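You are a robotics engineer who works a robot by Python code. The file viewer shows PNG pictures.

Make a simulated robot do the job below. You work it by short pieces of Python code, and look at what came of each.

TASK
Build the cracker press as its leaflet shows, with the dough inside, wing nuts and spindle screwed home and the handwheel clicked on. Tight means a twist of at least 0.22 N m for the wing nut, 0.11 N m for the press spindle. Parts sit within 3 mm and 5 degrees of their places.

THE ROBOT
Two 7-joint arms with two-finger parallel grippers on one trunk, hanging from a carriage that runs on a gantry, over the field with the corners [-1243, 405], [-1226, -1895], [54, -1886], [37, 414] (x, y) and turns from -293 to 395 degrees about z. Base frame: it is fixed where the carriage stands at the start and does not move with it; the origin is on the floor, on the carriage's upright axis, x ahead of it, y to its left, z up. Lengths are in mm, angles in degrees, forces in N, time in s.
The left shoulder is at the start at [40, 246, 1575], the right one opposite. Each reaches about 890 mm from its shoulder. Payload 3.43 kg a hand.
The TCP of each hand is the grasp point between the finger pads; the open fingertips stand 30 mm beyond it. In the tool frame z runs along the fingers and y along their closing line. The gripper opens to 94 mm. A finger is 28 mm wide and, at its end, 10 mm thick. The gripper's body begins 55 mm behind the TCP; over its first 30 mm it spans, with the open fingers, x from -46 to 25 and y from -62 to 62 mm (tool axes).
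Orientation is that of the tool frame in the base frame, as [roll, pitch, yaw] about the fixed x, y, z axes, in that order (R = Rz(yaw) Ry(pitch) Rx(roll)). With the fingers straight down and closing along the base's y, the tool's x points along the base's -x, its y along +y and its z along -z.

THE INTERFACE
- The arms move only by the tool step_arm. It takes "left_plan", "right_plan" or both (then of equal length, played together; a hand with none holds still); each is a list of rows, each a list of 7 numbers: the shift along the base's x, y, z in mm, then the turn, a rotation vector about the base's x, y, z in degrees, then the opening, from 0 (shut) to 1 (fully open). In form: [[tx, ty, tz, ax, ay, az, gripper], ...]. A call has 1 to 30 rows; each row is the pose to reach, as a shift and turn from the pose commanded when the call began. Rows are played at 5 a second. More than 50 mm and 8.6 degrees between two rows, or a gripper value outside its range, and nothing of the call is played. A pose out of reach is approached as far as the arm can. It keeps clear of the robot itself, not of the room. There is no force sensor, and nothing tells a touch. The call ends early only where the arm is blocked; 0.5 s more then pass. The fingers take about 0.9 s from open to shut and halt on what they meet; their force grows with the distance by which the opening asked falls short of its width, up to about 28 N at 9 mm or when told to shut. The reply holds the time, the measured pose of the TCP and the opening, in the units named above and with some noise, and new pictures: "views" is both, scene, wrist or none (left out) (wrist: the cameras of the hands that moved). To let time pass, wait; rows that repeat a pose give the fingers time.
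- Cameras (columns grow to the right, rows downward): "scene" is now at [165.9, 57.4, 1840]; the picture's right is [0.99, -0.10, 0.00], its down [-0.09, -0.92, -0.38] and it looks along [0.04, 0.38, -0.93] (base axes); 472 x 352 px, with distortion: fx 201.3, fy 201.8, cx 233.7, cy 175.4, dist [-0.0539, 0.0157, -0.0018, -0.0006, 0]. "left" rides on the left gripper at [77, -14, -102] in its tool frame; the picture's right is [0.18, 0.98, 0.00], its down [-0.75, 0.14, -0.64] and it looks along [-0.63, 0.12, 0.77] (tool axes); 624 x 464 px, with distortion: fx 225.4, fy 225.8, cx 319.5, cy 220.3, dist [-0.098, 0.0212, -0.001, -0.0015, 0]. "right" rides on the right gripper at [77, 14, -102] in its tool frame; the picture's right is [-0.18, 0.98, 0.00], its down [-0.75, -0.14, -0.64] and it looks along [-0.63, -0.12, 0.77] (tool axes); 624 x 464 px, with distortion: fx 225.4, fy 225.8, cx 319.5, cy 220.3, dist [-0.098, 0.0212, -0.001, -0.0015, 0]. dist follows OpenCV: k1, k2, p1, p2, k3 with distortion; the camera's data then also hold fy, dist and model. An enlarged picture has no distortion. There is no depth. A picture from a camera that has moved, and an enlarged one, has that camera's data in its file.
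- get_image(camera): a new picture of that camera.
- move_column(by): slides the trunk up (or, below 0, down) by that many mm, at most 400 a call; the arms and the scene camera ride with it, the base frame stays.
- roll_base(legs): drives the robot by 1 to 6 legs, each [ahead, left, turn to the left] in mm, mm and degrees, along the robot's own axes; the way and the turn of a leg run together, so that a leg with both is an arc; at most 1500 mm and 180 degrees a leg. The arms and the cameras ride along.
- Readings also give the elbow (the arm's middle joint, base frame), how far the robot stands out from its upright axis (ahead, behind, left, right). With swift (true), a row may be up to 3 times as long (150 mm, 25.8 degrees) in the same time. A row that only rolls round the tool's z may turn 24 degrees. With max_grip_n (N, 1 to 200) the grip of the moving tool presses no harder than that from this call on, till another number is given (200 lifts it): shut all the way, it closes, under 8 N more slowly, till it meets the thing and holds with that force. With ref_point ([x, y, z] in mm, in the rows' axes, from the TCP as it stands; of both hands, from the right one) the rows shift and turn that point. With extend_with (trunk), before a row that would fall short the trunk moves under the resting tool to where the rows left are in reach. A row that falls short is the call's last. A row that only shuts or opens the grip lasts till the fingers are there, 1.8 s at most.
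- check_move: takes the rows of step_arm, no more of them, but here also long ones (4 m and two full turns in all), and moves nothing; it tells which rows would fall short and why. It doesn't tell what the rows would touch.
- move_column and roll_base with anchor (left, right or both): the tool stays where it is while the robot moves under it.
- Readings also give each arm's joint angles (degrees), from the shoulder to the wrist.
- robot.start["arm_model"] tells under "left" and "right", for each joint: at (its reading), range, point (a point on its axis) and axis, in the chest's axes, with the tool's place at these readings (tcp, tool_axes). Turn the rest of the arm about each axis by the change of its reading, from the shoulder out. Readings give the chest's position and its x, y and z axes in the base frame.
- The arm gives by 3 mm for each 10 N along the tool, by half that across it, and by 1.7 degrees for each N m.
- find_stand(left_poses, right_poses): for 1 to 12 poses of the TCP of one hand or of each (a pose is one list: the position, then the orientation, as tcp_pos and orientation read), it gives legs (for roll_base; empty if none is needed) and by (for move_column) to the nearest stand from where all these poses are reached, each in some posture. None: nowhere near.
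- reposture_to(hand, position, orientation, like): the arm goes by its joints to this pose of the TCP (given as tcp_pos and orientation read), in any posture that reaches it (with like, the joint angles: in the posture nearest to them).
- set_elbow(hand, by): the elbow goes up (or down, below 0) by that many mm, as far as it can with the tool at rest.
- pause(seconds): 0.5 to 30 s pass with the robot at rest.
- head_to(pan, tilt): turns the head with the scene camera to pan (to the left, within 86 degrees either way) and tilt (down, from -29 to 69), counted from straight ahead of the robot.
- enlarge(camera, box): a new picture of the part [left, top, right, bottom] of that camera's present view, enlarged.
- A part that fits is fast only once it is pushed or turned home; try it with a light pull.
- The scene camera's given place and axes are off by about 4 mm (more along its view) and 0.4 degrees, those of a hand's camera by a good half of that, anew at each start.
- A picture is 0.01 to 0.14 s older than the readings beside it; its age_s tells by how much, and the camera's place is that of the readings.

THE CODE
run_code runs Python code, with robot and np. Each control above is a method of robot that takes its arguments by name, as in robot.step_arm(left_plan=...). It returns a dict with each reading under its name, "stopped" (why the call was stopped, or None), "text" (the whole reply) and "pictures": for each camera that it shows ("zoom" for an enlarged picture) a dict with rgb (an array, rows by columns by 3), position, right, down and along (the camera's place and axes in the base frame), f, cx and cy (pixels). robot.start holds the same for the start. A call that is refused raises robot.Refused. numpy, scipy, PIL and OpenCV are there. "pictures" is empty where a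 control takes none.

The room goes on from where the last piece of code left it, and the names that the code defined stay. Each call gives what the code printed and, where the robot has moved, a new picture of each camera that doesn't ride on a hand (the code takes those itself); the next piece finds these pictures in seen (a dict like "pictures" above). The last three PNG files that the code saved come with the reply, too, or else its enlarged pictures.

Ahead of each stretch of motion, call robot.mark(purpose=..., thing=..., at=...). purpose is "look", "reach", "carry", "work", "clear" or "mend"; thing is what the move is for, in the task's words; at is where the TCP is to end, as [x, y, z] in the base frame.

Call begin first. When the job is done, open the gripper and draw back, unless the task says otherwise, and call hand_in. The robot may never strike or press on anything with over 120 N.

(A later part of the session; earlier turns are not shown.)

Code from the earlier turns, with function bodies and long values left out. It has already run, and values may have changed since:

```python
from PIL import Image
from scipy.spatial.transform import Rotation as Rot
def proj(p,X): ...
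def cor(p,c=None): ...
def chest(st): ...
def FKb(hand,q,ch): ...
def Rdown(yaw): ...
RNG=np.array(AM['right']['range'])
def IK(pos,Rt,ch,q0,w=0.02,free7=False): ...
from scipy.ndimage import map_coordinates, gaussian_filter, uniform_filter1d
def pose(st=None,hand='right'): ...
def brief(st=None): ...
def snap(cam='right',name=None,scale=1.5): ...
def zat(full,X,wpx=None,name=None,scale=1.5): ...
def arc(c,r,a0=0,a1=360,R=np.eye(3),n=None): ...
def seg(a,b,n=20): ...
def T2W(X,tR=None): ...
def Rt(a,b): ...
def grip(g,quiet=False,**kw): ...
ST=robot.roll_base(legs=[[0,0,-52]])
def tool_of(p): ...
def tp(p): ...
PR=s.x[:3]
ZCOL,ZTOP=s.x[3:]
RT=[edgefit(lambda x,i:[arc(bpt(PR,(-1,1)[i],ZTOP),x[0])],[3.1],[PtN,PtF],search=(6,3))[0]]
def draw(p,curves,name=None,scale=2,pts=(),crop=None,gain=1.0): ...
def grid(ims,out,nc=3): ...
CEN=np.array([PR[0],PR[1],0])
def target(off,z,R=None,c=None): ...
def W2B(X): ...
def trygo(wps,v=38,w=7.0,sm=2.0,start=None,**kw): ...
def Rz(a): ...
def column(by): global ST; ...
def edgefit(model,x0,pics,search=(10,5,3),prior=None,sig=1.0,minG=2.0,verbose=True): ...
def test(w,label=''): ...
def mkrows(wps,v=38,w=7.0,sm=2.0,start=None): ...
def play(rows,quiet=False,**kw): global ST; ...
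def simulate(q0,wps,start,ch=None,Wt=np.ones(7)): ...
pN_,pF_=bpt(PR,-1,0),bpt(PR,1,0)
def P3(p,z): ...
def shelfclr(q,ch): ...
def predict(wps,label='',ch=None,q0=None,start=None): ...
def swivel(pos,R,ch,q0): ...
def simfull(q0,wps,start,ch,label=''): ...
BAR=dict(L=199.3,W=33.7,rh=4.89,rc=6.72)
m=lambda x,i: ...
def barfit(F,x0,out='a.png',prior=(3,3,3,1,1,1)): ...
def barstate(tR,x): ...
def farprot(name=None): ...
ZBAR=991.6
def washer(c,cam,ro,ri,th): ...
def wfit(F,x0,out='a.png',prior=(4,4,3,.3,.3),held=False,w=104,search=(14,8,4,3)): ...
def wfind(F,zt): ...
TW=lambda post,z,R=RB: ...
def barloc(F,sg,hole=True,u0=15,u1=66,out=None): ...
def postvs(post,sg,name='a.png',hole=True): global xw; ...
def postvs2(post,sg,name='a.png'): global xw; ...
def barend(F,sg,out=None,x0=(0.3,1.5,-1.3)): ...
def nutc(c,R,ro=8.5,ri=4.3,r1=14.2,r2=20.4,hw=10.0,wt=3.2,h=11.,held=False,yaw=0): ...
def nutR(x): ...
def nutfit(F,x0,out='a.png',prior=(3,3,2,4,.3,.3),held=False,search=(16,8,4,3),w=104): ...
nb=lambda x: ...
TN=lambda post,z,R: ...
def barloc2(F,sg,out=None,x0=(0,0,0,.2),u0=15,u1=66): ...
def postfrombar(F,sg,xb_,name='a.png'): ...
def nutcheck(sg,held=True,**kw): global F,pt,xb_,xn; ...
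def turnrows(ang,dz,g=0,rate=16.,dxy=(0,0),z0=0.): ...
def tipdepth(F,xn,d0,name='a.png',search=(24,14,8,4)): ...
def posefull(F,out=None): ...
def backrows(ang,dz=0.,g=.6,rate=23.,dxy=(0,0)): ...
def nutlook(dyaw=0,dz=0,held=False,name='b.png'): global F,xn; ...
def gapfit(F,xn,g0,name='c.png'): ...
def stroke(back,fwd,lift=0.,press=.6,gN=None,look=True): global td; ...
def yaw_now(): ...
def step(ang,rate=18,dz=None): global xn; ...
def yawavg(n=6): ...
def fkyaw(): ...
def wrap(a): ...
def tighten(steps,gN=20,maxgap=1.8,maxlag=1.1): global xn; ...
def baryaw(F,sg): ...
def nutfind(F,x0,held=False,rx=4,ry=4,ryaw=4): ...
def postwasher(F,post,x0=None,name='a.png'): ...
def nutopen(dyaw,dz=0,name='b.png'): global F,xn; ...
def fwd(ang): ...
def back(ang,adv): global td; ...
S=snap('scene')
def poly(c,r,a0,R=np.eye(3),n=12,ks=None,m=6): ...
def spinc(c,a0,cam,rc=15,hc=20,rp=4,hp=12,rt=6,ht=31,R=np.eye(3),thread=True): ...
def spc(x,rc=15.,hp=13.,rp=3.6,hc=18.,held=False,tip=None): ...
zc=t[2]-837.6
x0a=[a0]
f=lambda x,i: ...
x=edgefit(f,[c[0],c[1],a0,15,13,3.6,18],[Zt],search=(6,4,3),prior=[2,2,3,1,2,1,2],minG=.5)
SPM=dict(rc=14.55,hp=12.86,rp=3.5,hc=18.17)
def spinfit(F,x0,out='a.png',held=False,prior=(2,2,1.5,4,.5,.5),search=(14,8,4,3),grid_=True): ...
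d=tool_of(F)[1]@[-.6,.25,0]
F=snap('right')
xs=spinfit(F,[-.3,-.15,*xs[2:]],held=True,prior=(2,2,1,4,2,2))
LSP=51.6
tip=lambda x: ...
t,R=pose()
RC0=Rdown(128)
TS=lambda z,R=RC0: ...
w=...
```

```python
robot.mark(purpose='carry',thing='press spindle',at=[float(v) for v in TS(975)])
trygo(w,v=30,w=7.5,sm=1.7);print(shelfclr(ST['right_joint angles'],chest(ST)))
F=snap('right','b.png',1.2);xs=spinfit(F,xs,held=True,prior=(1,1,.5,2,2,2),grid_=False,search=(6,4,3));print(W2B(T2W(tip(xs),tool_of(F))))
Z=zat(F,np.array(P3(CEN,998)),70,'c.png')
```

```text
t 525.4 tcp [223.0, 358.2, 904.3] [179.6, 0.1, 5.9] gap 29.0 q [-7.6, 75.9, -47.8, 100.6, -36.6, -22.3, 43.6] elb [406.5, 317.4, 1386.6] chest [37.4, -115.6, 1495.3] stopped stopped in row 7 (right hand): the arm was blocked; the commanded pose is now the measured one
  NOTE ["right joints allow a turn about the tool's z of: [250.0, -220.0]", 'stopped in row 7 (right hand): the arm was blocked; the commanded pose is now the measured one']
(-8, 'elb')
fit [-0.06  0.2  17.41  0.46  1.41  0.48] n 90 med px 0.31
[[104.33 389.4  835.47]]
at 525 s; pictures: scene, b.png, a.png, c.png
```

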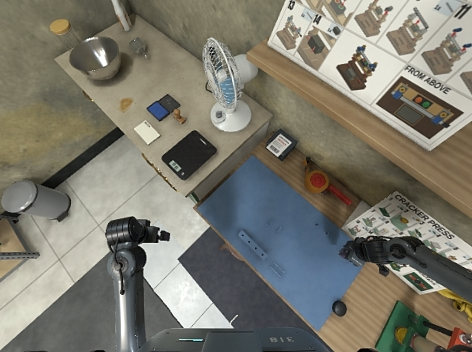

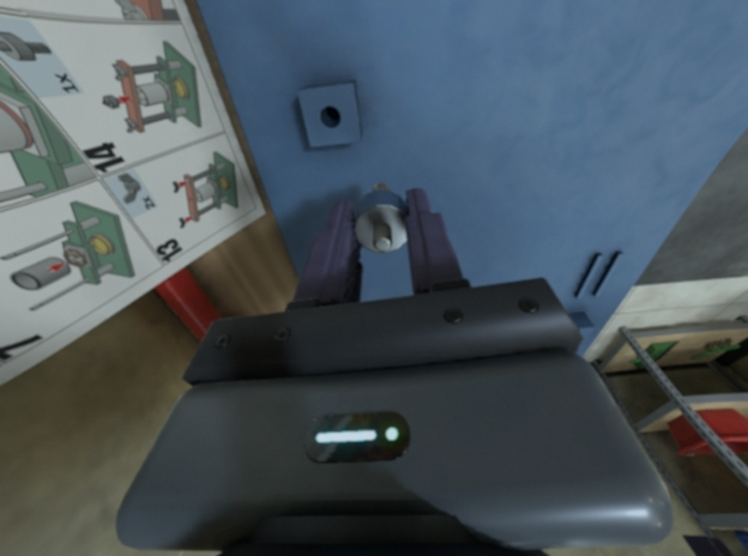

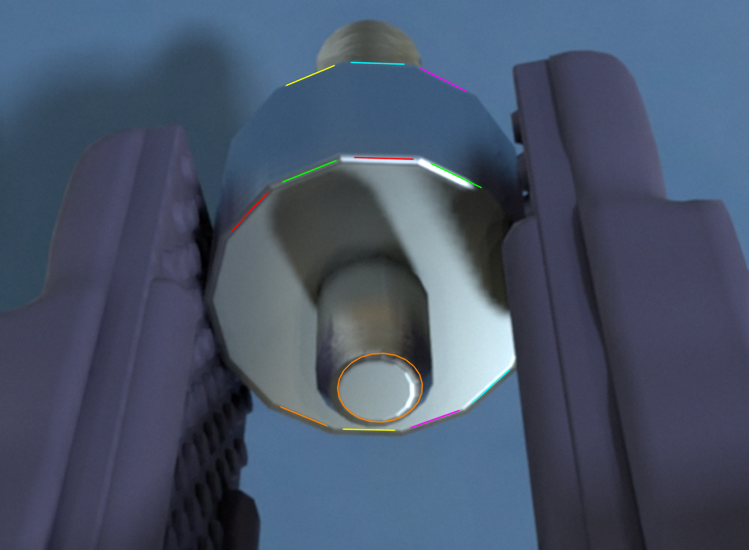

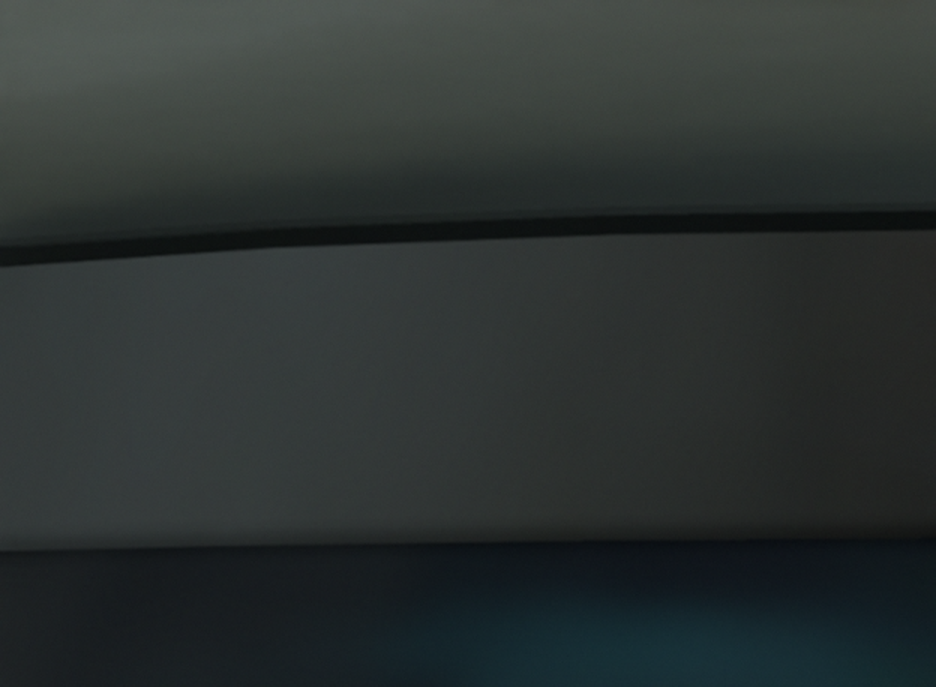

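```python
print(ST['text'])
t,R=pose();swivel(FKb('right',ST['right_joint angles'],chest(ST))[0],R,chest(ST),ST['right_joint angles'])
S2_=snap('scene');a=np.asarray(S['rgb'],float);b_=np.asarray(S2_['rgb'],float)
Image.fromarray(np.hstack([a,b_,np.clip(np.abs(a-b_)*3,0,255)]).astype('uint8')).save('a.png')
```

```text
clock: 525.4
left_tcp_pos: [-353.7, -130.9, 1026.6]
left_orientation: [180.0, -0.1, -45.2]
left_finger_gap: 94.0
left_joint angles: [-27.9, -4.0, 8.5, 128.7, 2.9, -100.6, -12.2]
left_elbow: [-60.9, -339.0, 1183.0]
right_tcp_pos: [223.0, 358.2, 904.3]
right_orientation: [179.6, 0.1, 5.9]
right_finger_gap: 29.0
right_joint angles: [-7.6, 75.9, -47.8, 100.6, -36.6, -22.3, 43.6]
right_elbow: [406.5, 317.4, 1386.6]
right joints allow a turn about the tool's z of: [250.0, -220.0]
trunk travel left (down, up): [-648.0, 133.0]
robot x, y, heading: [36.4, -115.4, 134.7]
stands out: [310.0, 159.0, 352.0, 640.0]
chest position: [37.4, -115.6, 1495.3]
chest axes: [[-0.704, 0.7102, -0.0006], [-0.7102, -0.704, 0.0004], [-0.0001, 0.0007, 1.0]]
head pan, tilt: [0.0, 68.7]
stopped in row 7 (right hand): the arm was blocked; the commanded pose is now the measured one
   [  -7.  -15.   47.  100.   43.  -83. -143.] elb [ 152.   29. 1161.] (226, 'j5')
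   [  -9.  -15.   48.  102.   26.  -84. -127.] elb [ 162.   16. 1163.] (231, 'j5')
   [ -11.  -15.   50.  102.    8.  -84. -111.] elb [ 170.    9. 1164.] (234, 'j5')
   [-12. -14.  53. 102. -10. -84. -95.] elb [ 177.    8. 1164.] (234, 'j5')
   [-12. -13.  55. 101. -28. -84. -80.] elb [ 187.   13. 1163.] (233, 'j5')
   [-12. -10.  57. 100. -45. -83. -63.] elb [ 200.   23. 1161.] (229, 'j5')
   [-13.  -6.  56.  97. -61. -81. -46.] elb [ 222.   37. 1161.] (223, 'j5')
   [-16.   1.  51.  95. -73. -76. -29.] elb [ 259.   53. 1165.] (213, 'j5')
   [-22.  11.  41.  94. -76. -67. -13.] elb [ 313.   73. 1180.] (200, 'j5')
   [-27.  22.  29.  95. -73. -57.  -0.] elb [ 367.  103. 1209.] (188, 'j5')
   [-32.  35.  17.  96. -67. -47.  10.] elb [ 410.  145. 1247.] (180, 'j5')
   [-34.  48.   5.  98. -59. -38.  21.] elb [ 433.  196. 1291.] (134, 'elb')
   [-32.  61.  -8.  99. -50. -30.  30.] elb [ 436.  247. 1334.] (69, 'elb')
   [-24.  70. -25. 100. -43. -26.  38.] elb [ 425.  288. 1366.] (22, 'elb')
   [ -4.  77. -52. 101. -36. -22.  44.] elb [ 406.  322. 1391.] (-12, 'elb')
   [-11.  75. -43. 101. -38. -23.  43.] elb [ 412.  314. 1385.] (-3, 'elb')
   [ 11.  78. -70. 101. -33. -21.  47.] elb [ 395.  336. 1401.] (-24, 'elb')
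   [ 26.  79. -88. 101. -30. -19.  50.] elb [ 385.  347. 1409.] (-35, 'elb')
   [  42.   78. -107.  101.  -27.  -19.   52.] elb [ 374.  357. 1416.] (-43, 'elb')
   [  57.   77. -125.  102.  -24.  -18.   55.] elb [ 360.  368. 1424.] (-44, 'elb')
   [  71.   73. -143.  102.  -20.  -16.   59.] elb [ 339.  383. 1433.] (-44, 'elb')
at 525 s; pictures: a.png
```

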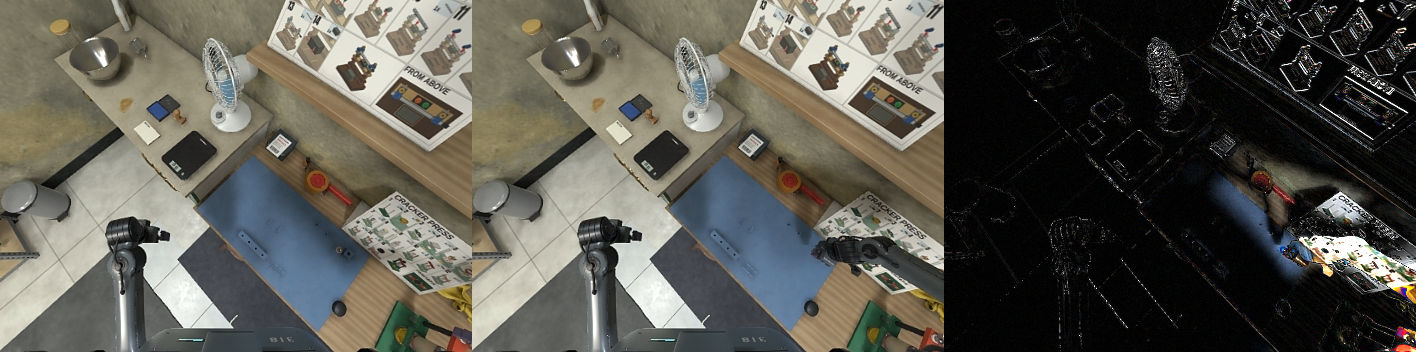

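```python
robot.mark(purpose='mend',thing='press spindle',at=[223.,358.,904.])
ST=robot.set_elbow(hand='right',by=-150);brief();print(shelfclr(ST['right_joint angles'],chest(ST)))
def feas(wps,dz=0,label=''):
    c,A=chest(ST);ch=(c+[0,0,dz],A);t,R=pose();st=(t+[0,0,dz],R);q0=np.array(ST['right_joint angles'],float)
    o=simulate(q0,wps,st,ch);rows=mkrows(wps,start=st);t0,R0_,_,_=FKb('right',q0,ch);worst=0;Q=np.array([k[0] for k in o])
    for r,k in zip(rows,o):
        tt,RR,_,_=FKb('right',k[0],ch);worst=max(worst,np.linalg.norm(tt-t0-r[:3]))
    both_=np.maximum(Q[:,0]-RNG[0,0],Q[:,4]-RNG[4,0]).min()
    print(label,'worst err',round(worst,1),'j1/j5 margin',round(both_,1),'end',Q[-1].round(),'shelf',min(shelfclr(q,ch) for q in Q),'max q2',Q[:,1].max().round())
t,R=pose()
feas(w[1:],0,'old path')
for dz in (45,65):
    w2=[((330,335,975),Rdown(35),0),((480,300,1040),Rdown(88),0),(TS(1003)+[-55,0,0],Rdown(116),0),(TS(1003)+[1,-1.5,0],RC0,0,14),(TS(997)+[1,-1.5,0],RC0,0,5)]
    feas(w2,dz,'up %d'%dz)
```

```text
t 527.7 tcp [223.4, 360.3, 903.7] [179.6, 0.1, 5.8] gap 29.0 q [-30.7, 31.6, 20.3, 95.9, -68.1, -49.3, 7.6] elb [398.7, 135.1, 1236.1] chest [37.4, -115.1, 1495.7] stopped None
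(182, 'j5')
old path worst err 17.1 j1/j5 margin 0.0 end [ -66.   27.   76.   79.  -84.  -21. -156.] shelf (57, 'j5') max q2 38.0
up 45 worst err 10.0 j1/j5 margin 8.1 end [ -66.   29.   67.   74.  -74.  -18. -158.] shelf (62, 'j5') max q2 40.0
up 65 worst err 13.4 j1/j5 margin 12.4 end [ -66.   30.   63.   72.  -70.  -16. -159.] shelf (62, 'j5') max q2 41.0
at 528 s; pictures: scene
```

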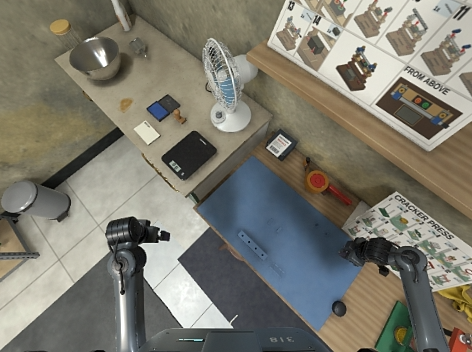

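```python
def feas(wps,dz=0,label='',q0=None,st=None,quiet=False):
    c,A=chest(ST);ch=(c+[0,0,dz],A);t,R=pose();st=st or (t+[0,0,dz],R);q=np.array(ST['right_joint angles'] if q0 is None else q0,float)
    t0,R0_,_,_=FKb('right',q,ch);E=[];Q=[]
    for r in mkrows(wps,v=20,w=5,start=st):
        q,e=IK(t0+r[:3],Rot.from_rotvec(np.radians(r[3:6])).as_matrix()@R0_,ch,q);E.append(e);Q.append(q)
    Q=np.array(Q);print(label,'worst IK err',round(max(E),2),'j1/j5 margin',np.maximum(Q[:,0]-RNG[0,0],Q[:,4]-RNG[4,0]).min().round(1),'end',Q[-1].round(),'shelf',min(shelfclr(q,ch) for q in Q),'max q2',Q[:,1].max().round(),'j7',Q[:,6].min().round(),Q[:,6].max().round());return Q[-1]
feas(w[1:],0,'old');feas(w2,60,'new');
```

```text
old worst IK err 23.78 j1/j5 margin 3.0 end [ -63.   23.   78.   82.  -81.  -24. -159.] shelf (65, 'j5') max q2 37.0 j7 -159.0 7.0
new worst IK err 0.0 j1/j5 margin 8.2 end [ -63.   28.   67.   72.  -74.  -20. -161.] shelf (65, 'j5') max q2 40.0 j7 -161.0 6.0
at 528 s; pictures: none, as the robot has not moved
```

```python
robot.mark(purpose='carry',thing='press spindle',at=[float(v) for v in TS(975)])
column(60)
w2=[((330,335,990),Rdown(35),0),((480,300,1042),Rdown(88),0),(TS(1003)+[-55,0,0],Rdown(116),0),(TS(1003)+[1,-1.5,0],RC0,0,14),(TS(997)+[1,-1.5,0],RC0,0,5)]
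feas(w2);trygo(w2,v=28,w=7.5,sm=1.6);print(shelfclr(ST['right_joint angles'],chest(ST)))
F=snap('right','b.png',1.2);xs=spinfit(F,xs,held=True,prior=(1,1,.5,2,2,2),grid_=False,search=(6,4,3));print(W2B(T2W(tip(xs),tool_of(F))))
Z=zat(F,np.array(P3(CEN,998)),70,'c.png')
```

```text
t 529.0 tcp [223.8, 358.5, 962.8] [179.7, 0.2, 5.8] gap 29.0 q [-30.8, 31.6, 20.4, 96.0, -68.1, -49.3, 7.5] elb [401.2, 133.3, 1296.6] chest [37.7, -114.9, 1555.8] stopped None
 worst IK err 0.0 j1/j5 margin 8.0 end [ -63.   28.   67.   72.  -74.  -20. -161.] shelf (62, 'j5') max q2 39.0 j7 -161.0 6.0
t 533.7 tcp [618.3, 282.9, 1067.3] [-179.9, 0.1, 128.0] gap 29.0 q [-66.3, 29.8, 64.2, 73.3, -71.5, -15.8, -158.1] elb [499.2, 40.4, 1426.9] chest [37.7, -114.7, 1554.3] stopped None
  NOTE ["right joints allow a turn about the tool's z of: [340.0, -10.0]"]
(62, 'j5')
fit [-0.35 -0.02 17.48  0.63  1.15  1.89] n 90 med px 0.49
[[ -1.71   1.86 997.61]]
at 534 s; pictures: scene, b.png, a.png, c.png
```

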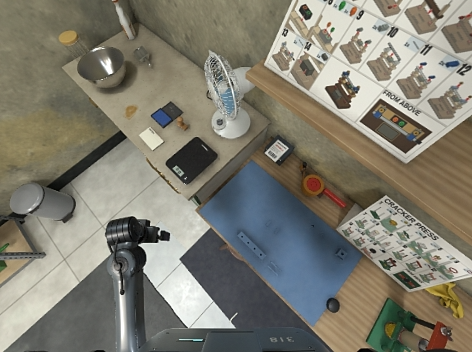

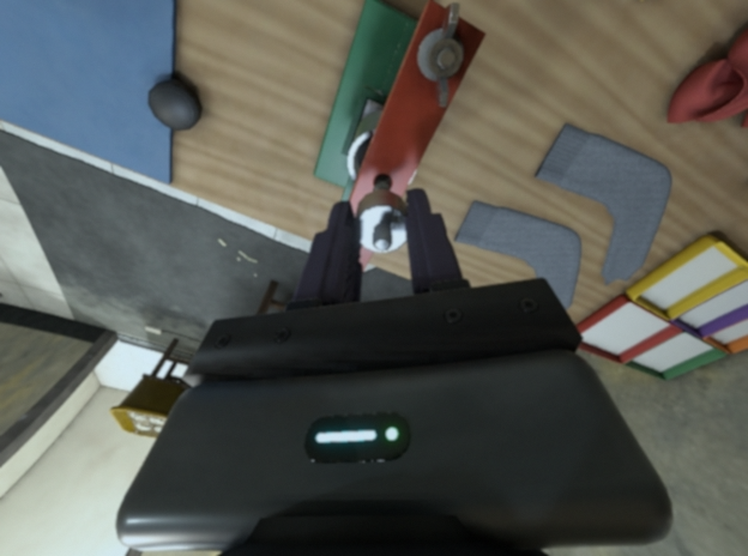

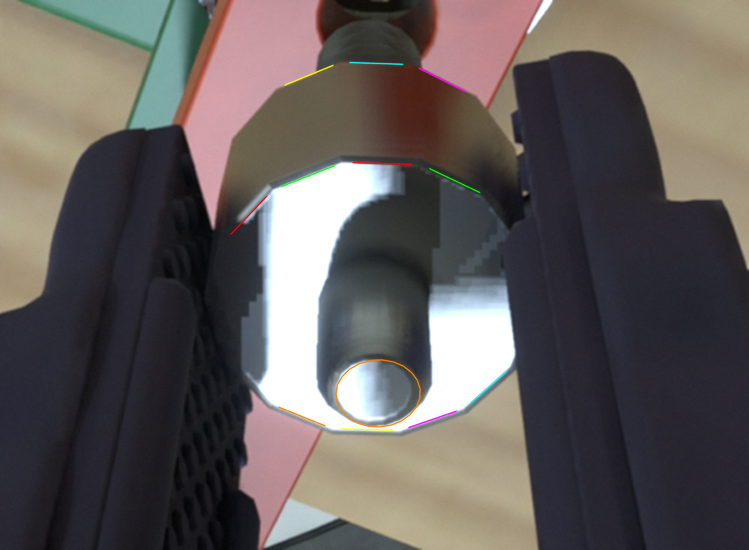

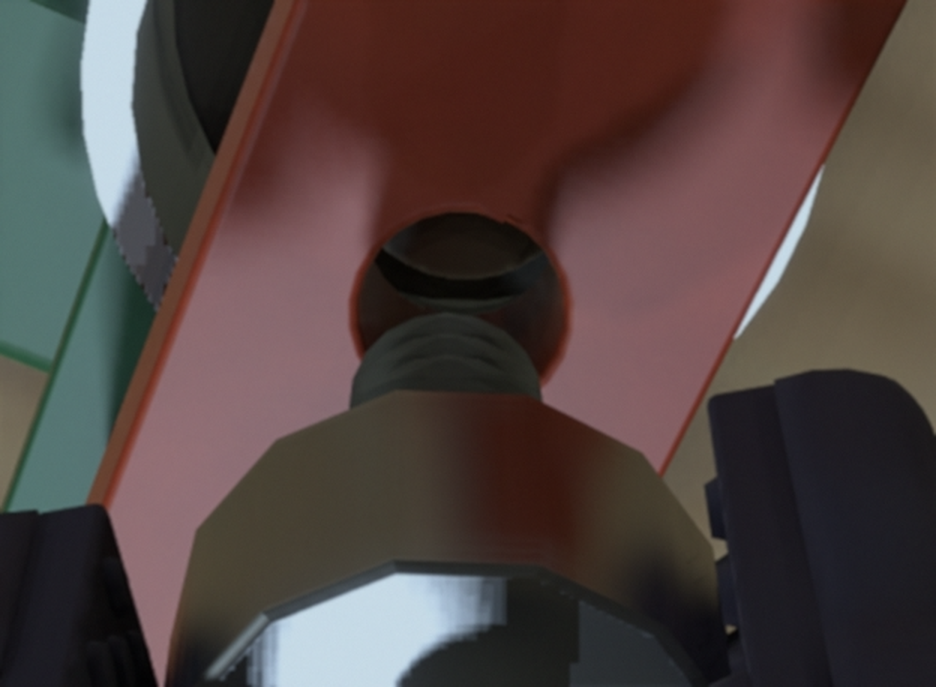

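```python
xs=np.array([.29,-.05,17.04,.16,0,0])
def holevs(F,x0=(0,-1,-1.3),name='a.png'):
    tRr=tool_of(F);Z=zat(F,np.array(P3(CEN,994)),70);cam=cor(Z)['position'];an=np.degrees(np.arctan2(*(cam-np.array(P3(CEN,0)))[[1,0]]))
    Zn=zat(F,np.array(P3(pF_,1000)),104)
    def f(x,i):
        c=np.array([CEN[0]+x[0],CEN[1]+x[1],ZBAR+x[2]]);Rr=Rz(PR[2]+.2)
        if i==0: return [arc(c,6.72,an-100,an+100,n=40)]
        return [seg(np.array([55,s*BAR['W']/2,z]),np.array([97,s*BAR['W']/2,z]),20)@Rr.T+c for s,z in ((1,-15.6 if W2B(cam).ravel()[1]>19 else 0),(-1,0))]+[seg(np.array([BAR['L']/2,s*8,0]),np.array([BAR['L']/2,s*15,0]),8)@Rr.T+c for s in (1,-1)]
    im=gaussian_filter(np.asarray(Z['rgb'],float),(1.5,1.5,0));G=np.sqrt(sum(np.gradient(im[...,k],axis=ax)**2 for k in range(3) for ax in (0,1)));best=None
    for dx in np.arange(-4,4.1,.3):
        for dy in np.arange(-4,4.1,.3):
            x=np.array([dx,dy,x0[2]]);uv=proj(cor(Z),f(x,0)[0]);s=np.minimum(map_coordinates(G,[uv[:,1],uv[:,0]],order=1),8).mean()
            if best is None or s>best[0]: best=(s,x)
    x=edgefit(f,best[1],[Z,Zn],search=(8,5,3),prior=[3,3,.5],minG=.5);hole=np.array([CEN[0]+x[0],CEN[1]+x[1],ZBAR+x[2]])
    tp_=T2W(tip(xs),tRr);g=lambda y,i:[arc(tp_+[y[0],y[1],1.0],5.8,an-60,an+60,n=24)]
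    y=edgefit(g,[0.,0.],[Z],search=(12,6,3),prior=[1,1],minG=.3)
    grid([draw(Z,f(x,0)+g(y,0),None,1,gain=1.6),draw(Zn,f(x,1),None,1,gain=1.3)],name,2)
    print('hole-tip (nominal)',(hole-tp_).round(2),'with tip fit',(hole-tp_-[y[0],y[1],0]).round(2));return hole-tp_-[y[0],y[1],0]
d=holevs(F)
```

```text
fit [ 0.26 -1.43 -1.93] n 86 med px 0.53
fit [0.88 0.05] n 24 med px 1.1
hole-tip (nominal) [ 0.54  0.62 -8.34] with tip fit [-0.34  0.57 -8.34]
at 534 s; pictures: a.png
```

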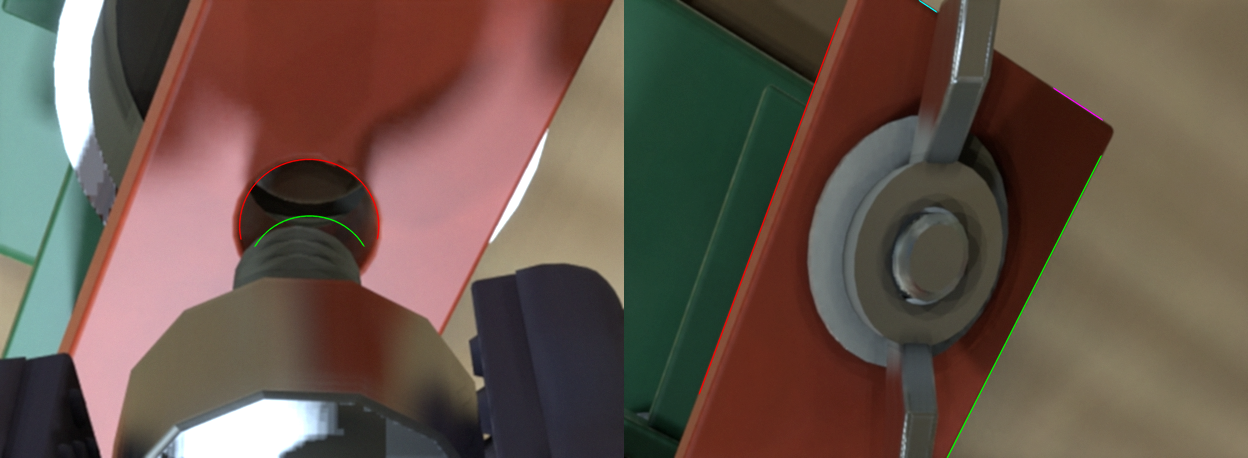

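```python
def fkz(): return FKb('right',ST['right_joint angles'],chest(ST))[0][2]
z0=fkz();r0=ST['right_tcp_pos'][2]
play([[.4,.45,-z,0,0,0,0] for z in (3,6,8.5,11,14)],quiet=True);tot=14
print(tot,round(z0-fkz(),1),round(r0-ST['right_tcp_pos'][2],1))
while tot<44 and tot-(z0-fkz())<1.8 and not ST['stopped']:
    play([[0,0,-2,0,0,0,0],[0,0,-4,0,0,0,0]],quiet=True);tot+=4;print(tot,round(z0-fkz(),1),round(r0-ST['right_tcp_pos'][2],1))
brief();F=snap('right','b.png',1.2);x2=spinfit(F,xs,held=True,prior=(1,1,1,2,.5,.5),grid_=False,search=(6,4,3))
S=snap('scene');zat(S,np.array(P3(CEN,975)),50,'c.png');
```

```text
14 14.9 16.0
18 18.9 18.9
22 23.0 22.4
26 23.3 22.4
t 537.3 tcp [618.9, 284.0, 1044.9] [-179.7, 0.1, 128.1] gap 29.4 q [-64.1, 30.7, 60.9, 69.5, -68.6, -15.5, -160.3] elb [494.2, 54.4, 1418.7] chest [37.6, -114.5, 1554.6] stopped None
  NOTE ["right joints allow a turn about the tool's z of: [350.0, -10.0]"]
fit [-0.21 -0.21 17.53  0.29 -0.14  1.77] n 90 med px 0.49
at 537 s; pictures: scene, b.png, a.png, c.png
```

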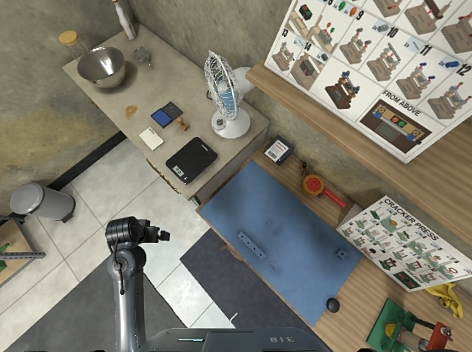

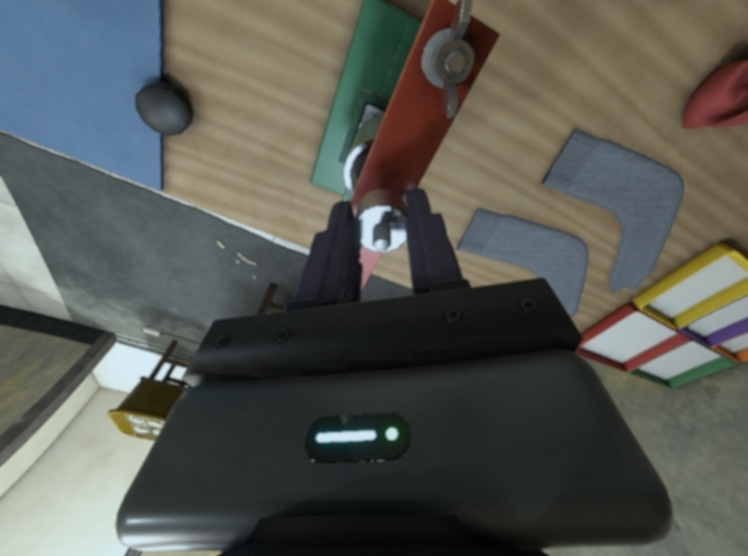

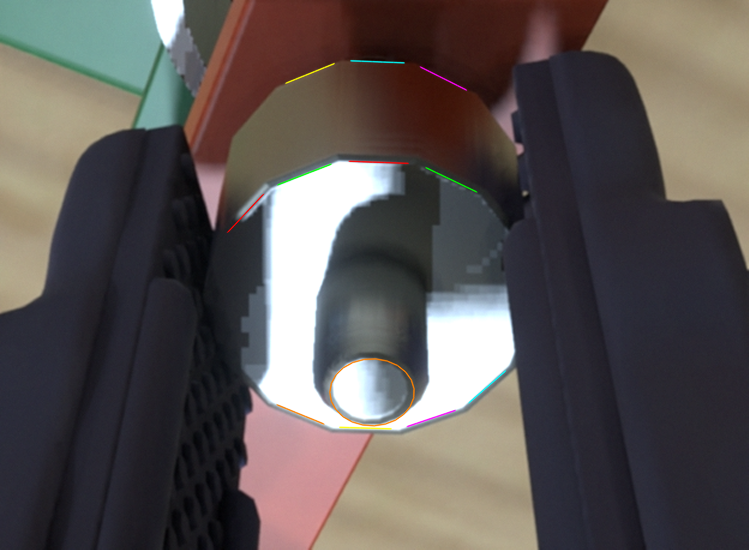

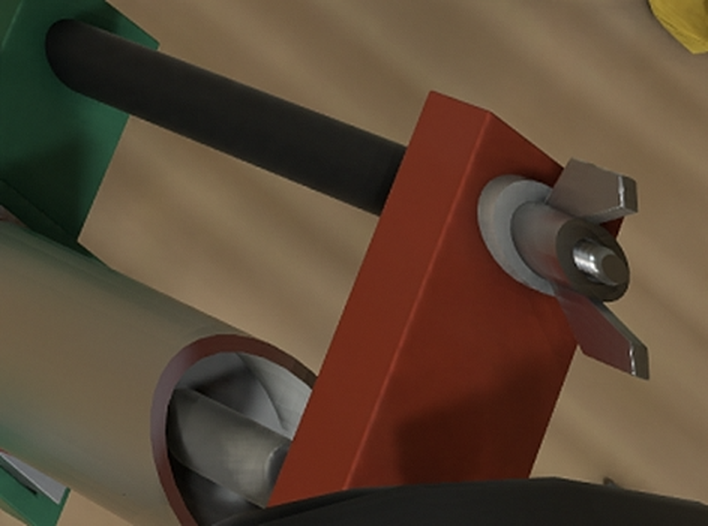

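```python
robot.mark(purpose='work',thing='press spindle',at=[618.,283.,1030.])
SK=12*360/14;zc0=fkz()-17.3
play(turnrows(SK,2.57,z0=-2.0,rate=18),swift=True);print(shelfclr(ST['right_joint angles'],chest(ST)))
F=snap('right');x2=spinfit(F,xs,'b.png',held=True,prior=(1,1,1,3,.5,.5),grid_=False,search=(6,4,3));print('advance',zc0-(fkz()-x2[2]))
play(backrows(SK,1.0,g=.46),swift=True)
F=snap('right');xs=spinfit(F,[0,0,17.5,0,0,0],prior=(2,2,1.5,4,.3,.3));print('advance',zc0-(fkz()-xs[2]),shelfclr(ST['right_joint angles'],chest(ST)))
```

```text
t 541.6 tcp [618.2, 284.3, 1041.2] [-179.9, 0.2, 179.8] gap 29.4 q [-46.5, 24.0, 80.7, 64.4, -80.4, -39.8, 133.4] elb [451.2, 54.7, 1349.7] chest [37.4, -115.5, 1556.3] stopped None
  NOTE ["right joints allow a turn about the tool's z of: [40.0, -320.0]"]
(99, 'j5')
fit [ 1.39  0.13 15.1  -0.42 -0.16 -0.56] n 90 med px 0.24
advance 0.6916478047385226
t 545.5 tcp [619.2, 283.6, 1042.2] [180.0, 0.2, 128.3] gap 43.0 q [-67.0, 32.5, 56.8, 70.0, -64.7, -11.7, -157.9] elb [500.5, 58.8, 1433.5] chest [37.7, -115.7, 1556.0] stopped None
  NOTE ["right joints allow a turn about the tool's z of: [350.0, -10.0]"]
fit [ 1.39 -0.8  17.12  0.58  0.83  1.27] n 132 med px 0.53
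advance 2.27919808285651 (75, 'j5')
at 545 s; pictures: scene, b.png, a.png
```

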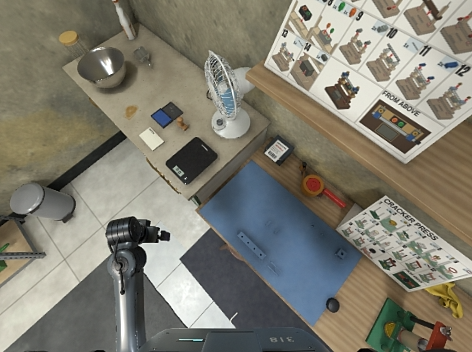

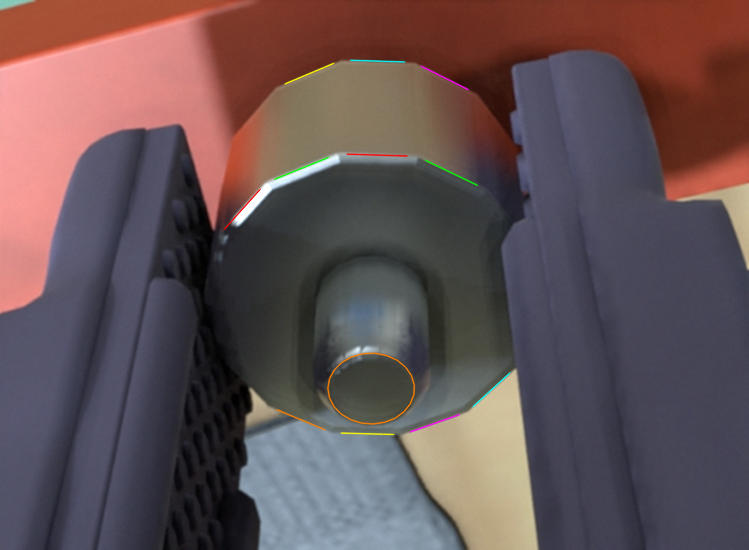

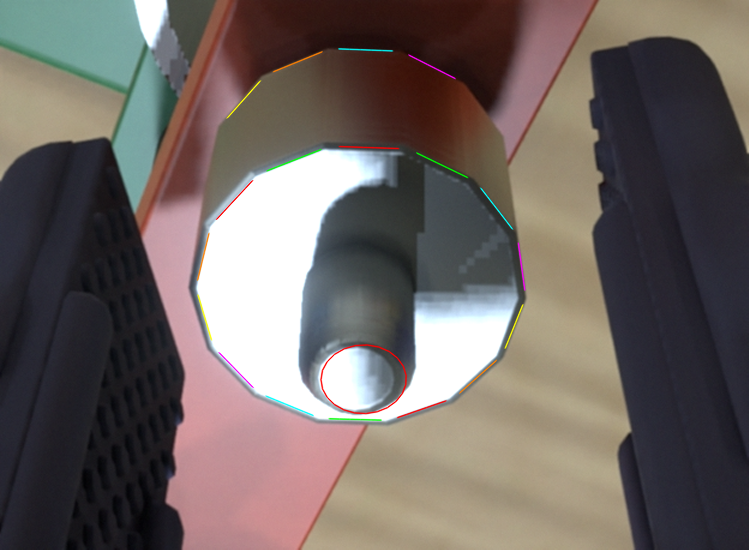

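```python
def collarh(F,h0,name='a.png',a0=None,xb0=(.3,-1.4,-1.9),held=False):
    """height of the collar's underside over the bar, taking it as concentric with the hole"""
    t,R=tool_of(F);Zn=zat(F,np.array(P3(pF_,1000)),104);cam=cor(Zn)['position']
    def g(x,i):
        c=np.array([pF_[0]+x[0],pF_[1]+x[1],ZTOP-4.9+x[2]])
        return [arc(c,8.4,a,a+100,n=20) for a in (116.5+40,296.5+40)]+[arc(c+[0,0,4.9],RT[0],n=20)]
    im=gaussian_filter(np.asarray(Zn['rgb'],float),(1.5,1.5,0));G=np.sqrt(sum(np.gradient(im[...,k],axis=ax)**2 for k in range(3) for ax in (0,1)));best=None
    for dx in np.arange(-4,4.1,.3):
        for dy in np.arange(-4,4.1,.3):
            x=np.array([dx,dy,xb0[2]]);uv=proj(cor(Zn),np.vstack(g(x,0)));s=np.minimum(map_coordinates(G,[uv[:,1],uv[:,0]],order=1),5).mean()
            if best is None or s>best[0]: best=(s,x)
    x=edgefit(g,best[1],[Zn],search=(6,4,3),prior=[2,2,.05],minG=.3,verbose=False)
    hole=np.array([CEN[0]+x[0]+.1,CEN[1]+x[1]+.25,ZBAR+x[2]]);Z=tp(zat(F,hole+[0,0,h0+12],104));a0=xs[3] if a0 is None else a0;x0a[0]=a0
    def f(y,i):
        c=R.T@(hole+[0,0,y[0]+18.17]-t);return spc([c[0],c[1]+y[1],c[2],y[2],0,0],**{**SPM,'rc':14.65},held=held)[:-1]
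    im=gaussian_filter(np.asarray(Z['rgb'],float),(1.5,1.5,0));G=np.sqrt(sum(np.gradient(im[...,k],axis=ax)**2 for k in range(3) for ax in (0,1)));best=None
    for h in np.arange(h0-4,h0+4.1,.4):
        for dy in np.arange(-1,1.1,.33):
            for da in (-6,-3,0,3,6):
                y=np.array([h,dy,a0+da]);uv=proj(cor(Z),np.vstack(f(y,0)));s=np.minimum(map_coordinates(G,[uv[:,1],uv[:,0]],order=1),8).mean()
                if best is None or s>best[0]: best=(s,y)
    y=edgefit(f,best[1],[Z],search=(5,4,3),prior=[2,.5,3],minG=.4,verbose=False)
    grid([draw(Z,f(y,0),None,.9,gain=1.3),draw(Zn,g(x,0),None,.9,gain=1.3)],name,2)
    c=R.T@(hole+[0,0,y[0]+18.17]-t)+[0,y[1],0];print('collar over bar',round(y[0],2),'angle',round(y[2],1),'in tool',c.round(2),'post off',x.round(2));return y[0],c,y[2]
hC,cT,aC=collarh(F,16)
```

```text
collar over bar 15.78 angle -0.0 in tool [ 0.94 -0.98 18.32] post off [ 0.81  0.05 -1.88]
at 545 s; pictures: a.png
```

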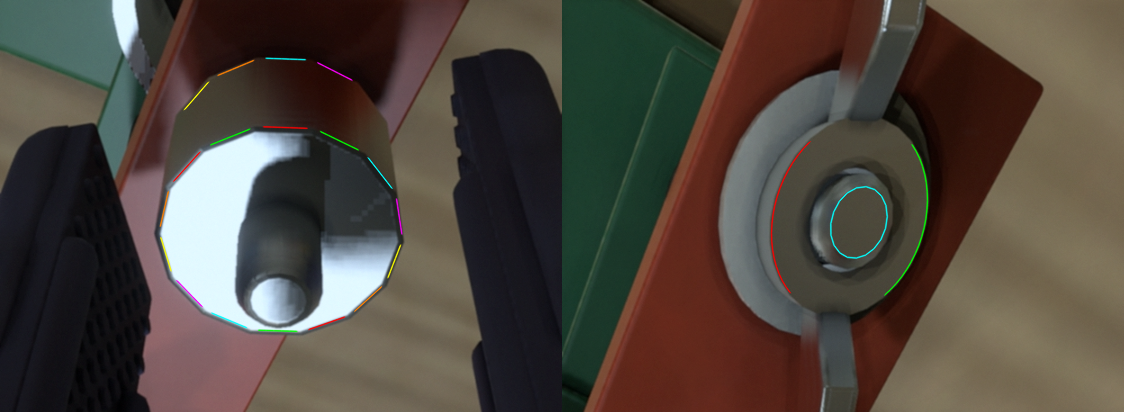

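```python
PS=3.0
def sfwd(ang,zt=18.0):
    d=tool_of(F)[1]@(cT-[0,-.15,zt]);d=np.where(np.abs(d)>.6,d*.6,0);y0=yaw_now()
    rows=([[*d,0,0,0,.4]] if np.abs(d).max()>0 else [])+[[*d,0,0,0,0]]+[[r[0]+d[0],r[1]+d[1],r[2]+d[2],*r[3:]] for r in turnrows(ang,PS*ang/360,rate=22)]
    play(rows,swift=True,quiet=True);lag=wrap(yaw_now()-y0+ang)
    print('fwd',round(ang),'d',d.round(1),'lag',round(lag,2),'gap',ST['right_finger_gap'],'j7',ST['right_joint angles'][6],ST['right_tcp_pos'],shelfclr(ST['right_joint angles'],chest(ST)),ST['stopped']);return not ST['stopped']
def sback(ang,adv):
    global F,hC,cT,aC
    play(backrows(ang,0,g=.46),swift=True,quiet=True);F=snap('right');h0=hC;hC,cT,aC=collarh(F,hC-adv,a0=0.)
    print('  advance',round(h0-hC,2),shelfclr(ST['right_joint angles'],chest(ST)),ST['right_elbow'],ST['stopped']);return not ST['stopped'] and abs(h0-hC-adv)<1.0 and abs(aC)<4 and np.hypot(*cT[:2])<3
for k in range(4):
    if not (sfwd(SK) and sback(SK,2.57)): print('stop');break
```

```text
fwd 309 d [-0.7  0.   0. ] lag -0.53 gap 28.8 j7 133.5 [619.9, 284.2, 1039.7] (101, 'j5') None
collar over bar 13.45 angle 0.3 in tool [ 0.07 -0.3  18.26] post off [ 1.45 -0.98 -1.88]
  advance 2.33 (78, 'j5') [493.9, 53.4, 1422.3] None
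fwd 309 d [0. 0. 0.] lag -0.33 gap 29.2 j7 132.3 [619.6, 284.1, 1037.0] (103, 'j5') None
collar over bar 9.94 angle 0.6 in tool [-0.69 -0.38 18.54] post off [ 1.26 -0.45 -1.87]
  advance 3.51 (77, 'j5') [496.2, 61.1, 1427.5] None
fwd 309 d [ 0.  -0.4  0. ] lag -0.83 gap 29.0 j7 131.8 [618.8, 283.6, 1031.9] (107, 'j5') None
collar over bar 7.74 angle 1.1 in tool [-0.37 -0.66 18.3 ] post off [ 0.75 -0.47 -1.87]
  advance 2.2 (80, 'j5') [499.9, 57.8, 1427.0] None
fwd 309 d [ 0.  -0.4  0. ] lag -0.03 gap 29.1 j7 129.3 [616.5, 284.6, 1031.9] (111, 'j5') None
collar over bar 4.84 angle 0.3 in tool [ 0.53 -0.45 16.57] post off [ 1.28 -1.15 -1.89]
  advance 2.9 (84, 'j5') [497.3, 62.2, 1420.0] None
at 580 s; pictures: scene, a.png
```

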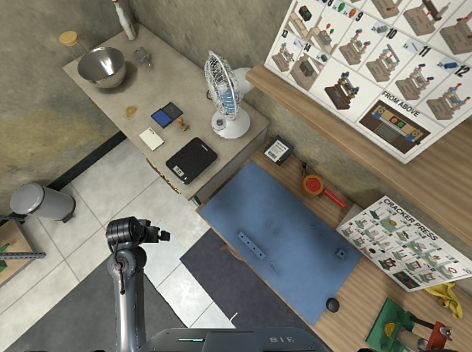

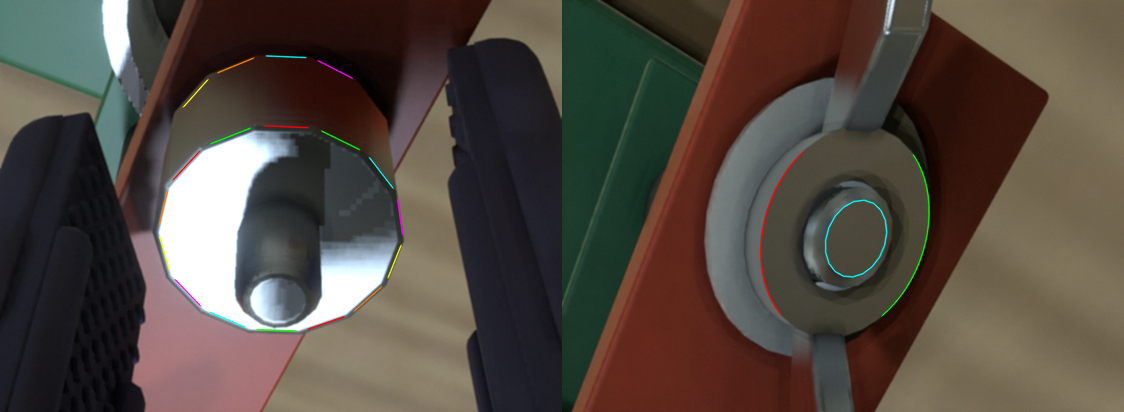

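```python
def sangle(a0,name='b.png'):
    global xs
    Fx=snap('right');P_=tp(zat(Fx,T2W([0,0,21],tool_of(Fx)),104));im=gaussian_filter(np.asarray(P_['rgb'],float),(1.2,1.2,0));G=np.sqrt(sum(np.gradient(im[...,k],axis=ax)**2 for k in range(3) for ax in (0,1)));best=None
    for da in np.arange(-12,12.9,2.):
        x0a[0]=a0+da
        for dx in np.arange(-1.5,1.6,.3):
            x=np.array([cT[0]+dx,-.15,cT[2],a0+da,0,0]);uv=proj(cor(P_),np.vstack(spc(x,**{**SPM,'rc':14.65},held=True)[:-1]));s=np.minimum(map_coordinates(G,[uv[:,1],uv[:,0]],order=1),10).mean()
            if best is None or s>best[0]: best=(s,x)
    x0a[0]=best[1][3];f=lambda x,i:spc([*x[:4],0,0],**{**SPM,'rc':14.65},held=True)[:-1]
    x=edgefit(f,best[1][:4],[P_],search=(5,3),prior=(1,.3,.3,3),minG=.4,verbose=False);draw(P_,f(x,0),name,1.1,gain=1.4);return x
def ssteps(first,steps,maxlag=.45,maxslip=3.):
    y0=yaw_now();f0=fkyaw();sfwd(first);tot=first;a=sangle(0.);print('  angle',a.round(1));base=wrap(fkyaw()-f0+tot)
    if abs(a[3])>maxslip: return tot,a
    for s in steps:
        play(turnrows(s,PS*s/360,rate=12),swift=True,quiet=True);tot+=s;a=sangle(0.)
        l1,l2=wrap(yaw_now()-y0+tot),wrap(fkyaw()-f0+tot);print('turned',round(tot),'lag',round(l1,2),round(l2,2),'angle',a.round(1),'gap',ST['right_finger_gap'],ST['right_tcp_pos'],ST['stopped'])
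        if (l1+l2)/2>maxlag or abs(a[3])>maxslip or ST['stopped']: break
    return tot,a
tot,a=ssteps(SK-80,[20,20,20,20])
S=snap('scene');zat(S,np.array(P3(CEN,965)),50,'c.png');
```

```text
fwd 229 d [0.  0.  0.9] lag 0.37 gap 29.2 j7 48.9 [616.9, 281.8, 1030.3] (112, 'j5') None
  angle [ 1.1  0.  16.6  9. ]
at 584 s; pictures: scene, b.png, c.png
```

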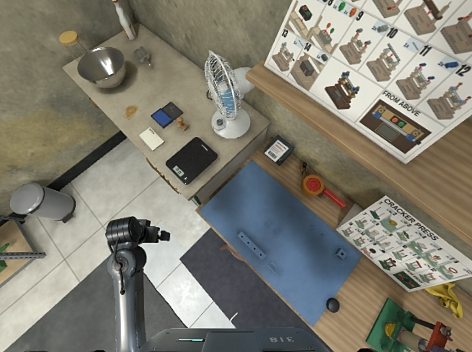

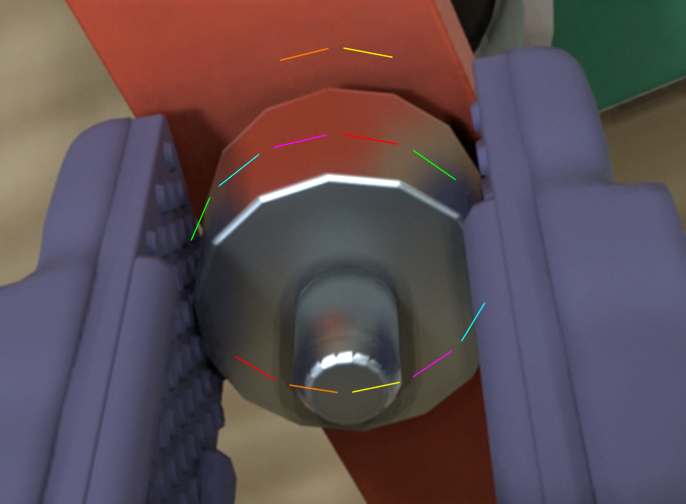

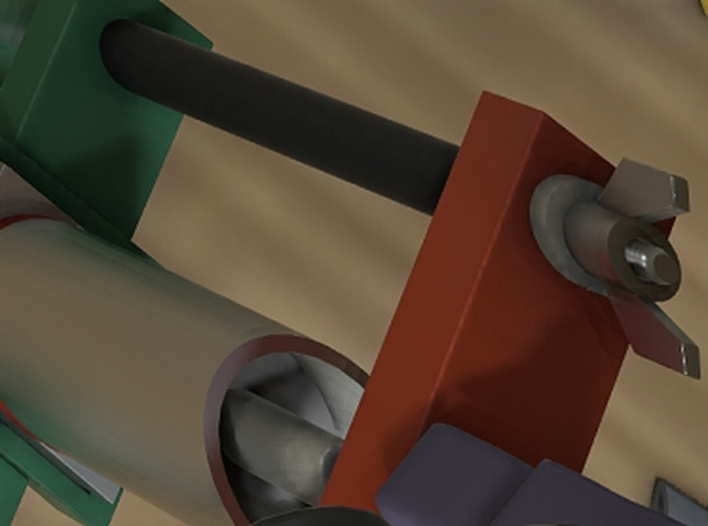

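```python
y0=yaw_now();f0=fkyaw()
grip(.46);print('spring-back',wrap(yaw_now()-y0),wrap(fkyaw()-f0))
F=snap('right','c.png',1.2);Z=zat(F,T2W([0,0,25],tool_of(F)),104,'b.png')
S=snap('scene');Zs=zat(S,np.array(P3(CEN,965)),36,'a.png');
```

```text
t 584.7 tcp [617.9, 282.4, 1029.5] [-179.9, 0.2, -100.7] gap 43.2 q [-43.1, 22.8, 83.7, 62.7, -79.7, -43.8, 49.2] elb [439.2, 55.4, 1336.1] chest [37.7, -115.0, 1555.8] stopped None
  NOTE ["right joints allow a turn about the tool's z of: [330.0, -240.0]"]
spring-back -0.6000000000000227 -0.5698171413605451
at 585 s; pictures: scene, c.png, b.png, a.png
```

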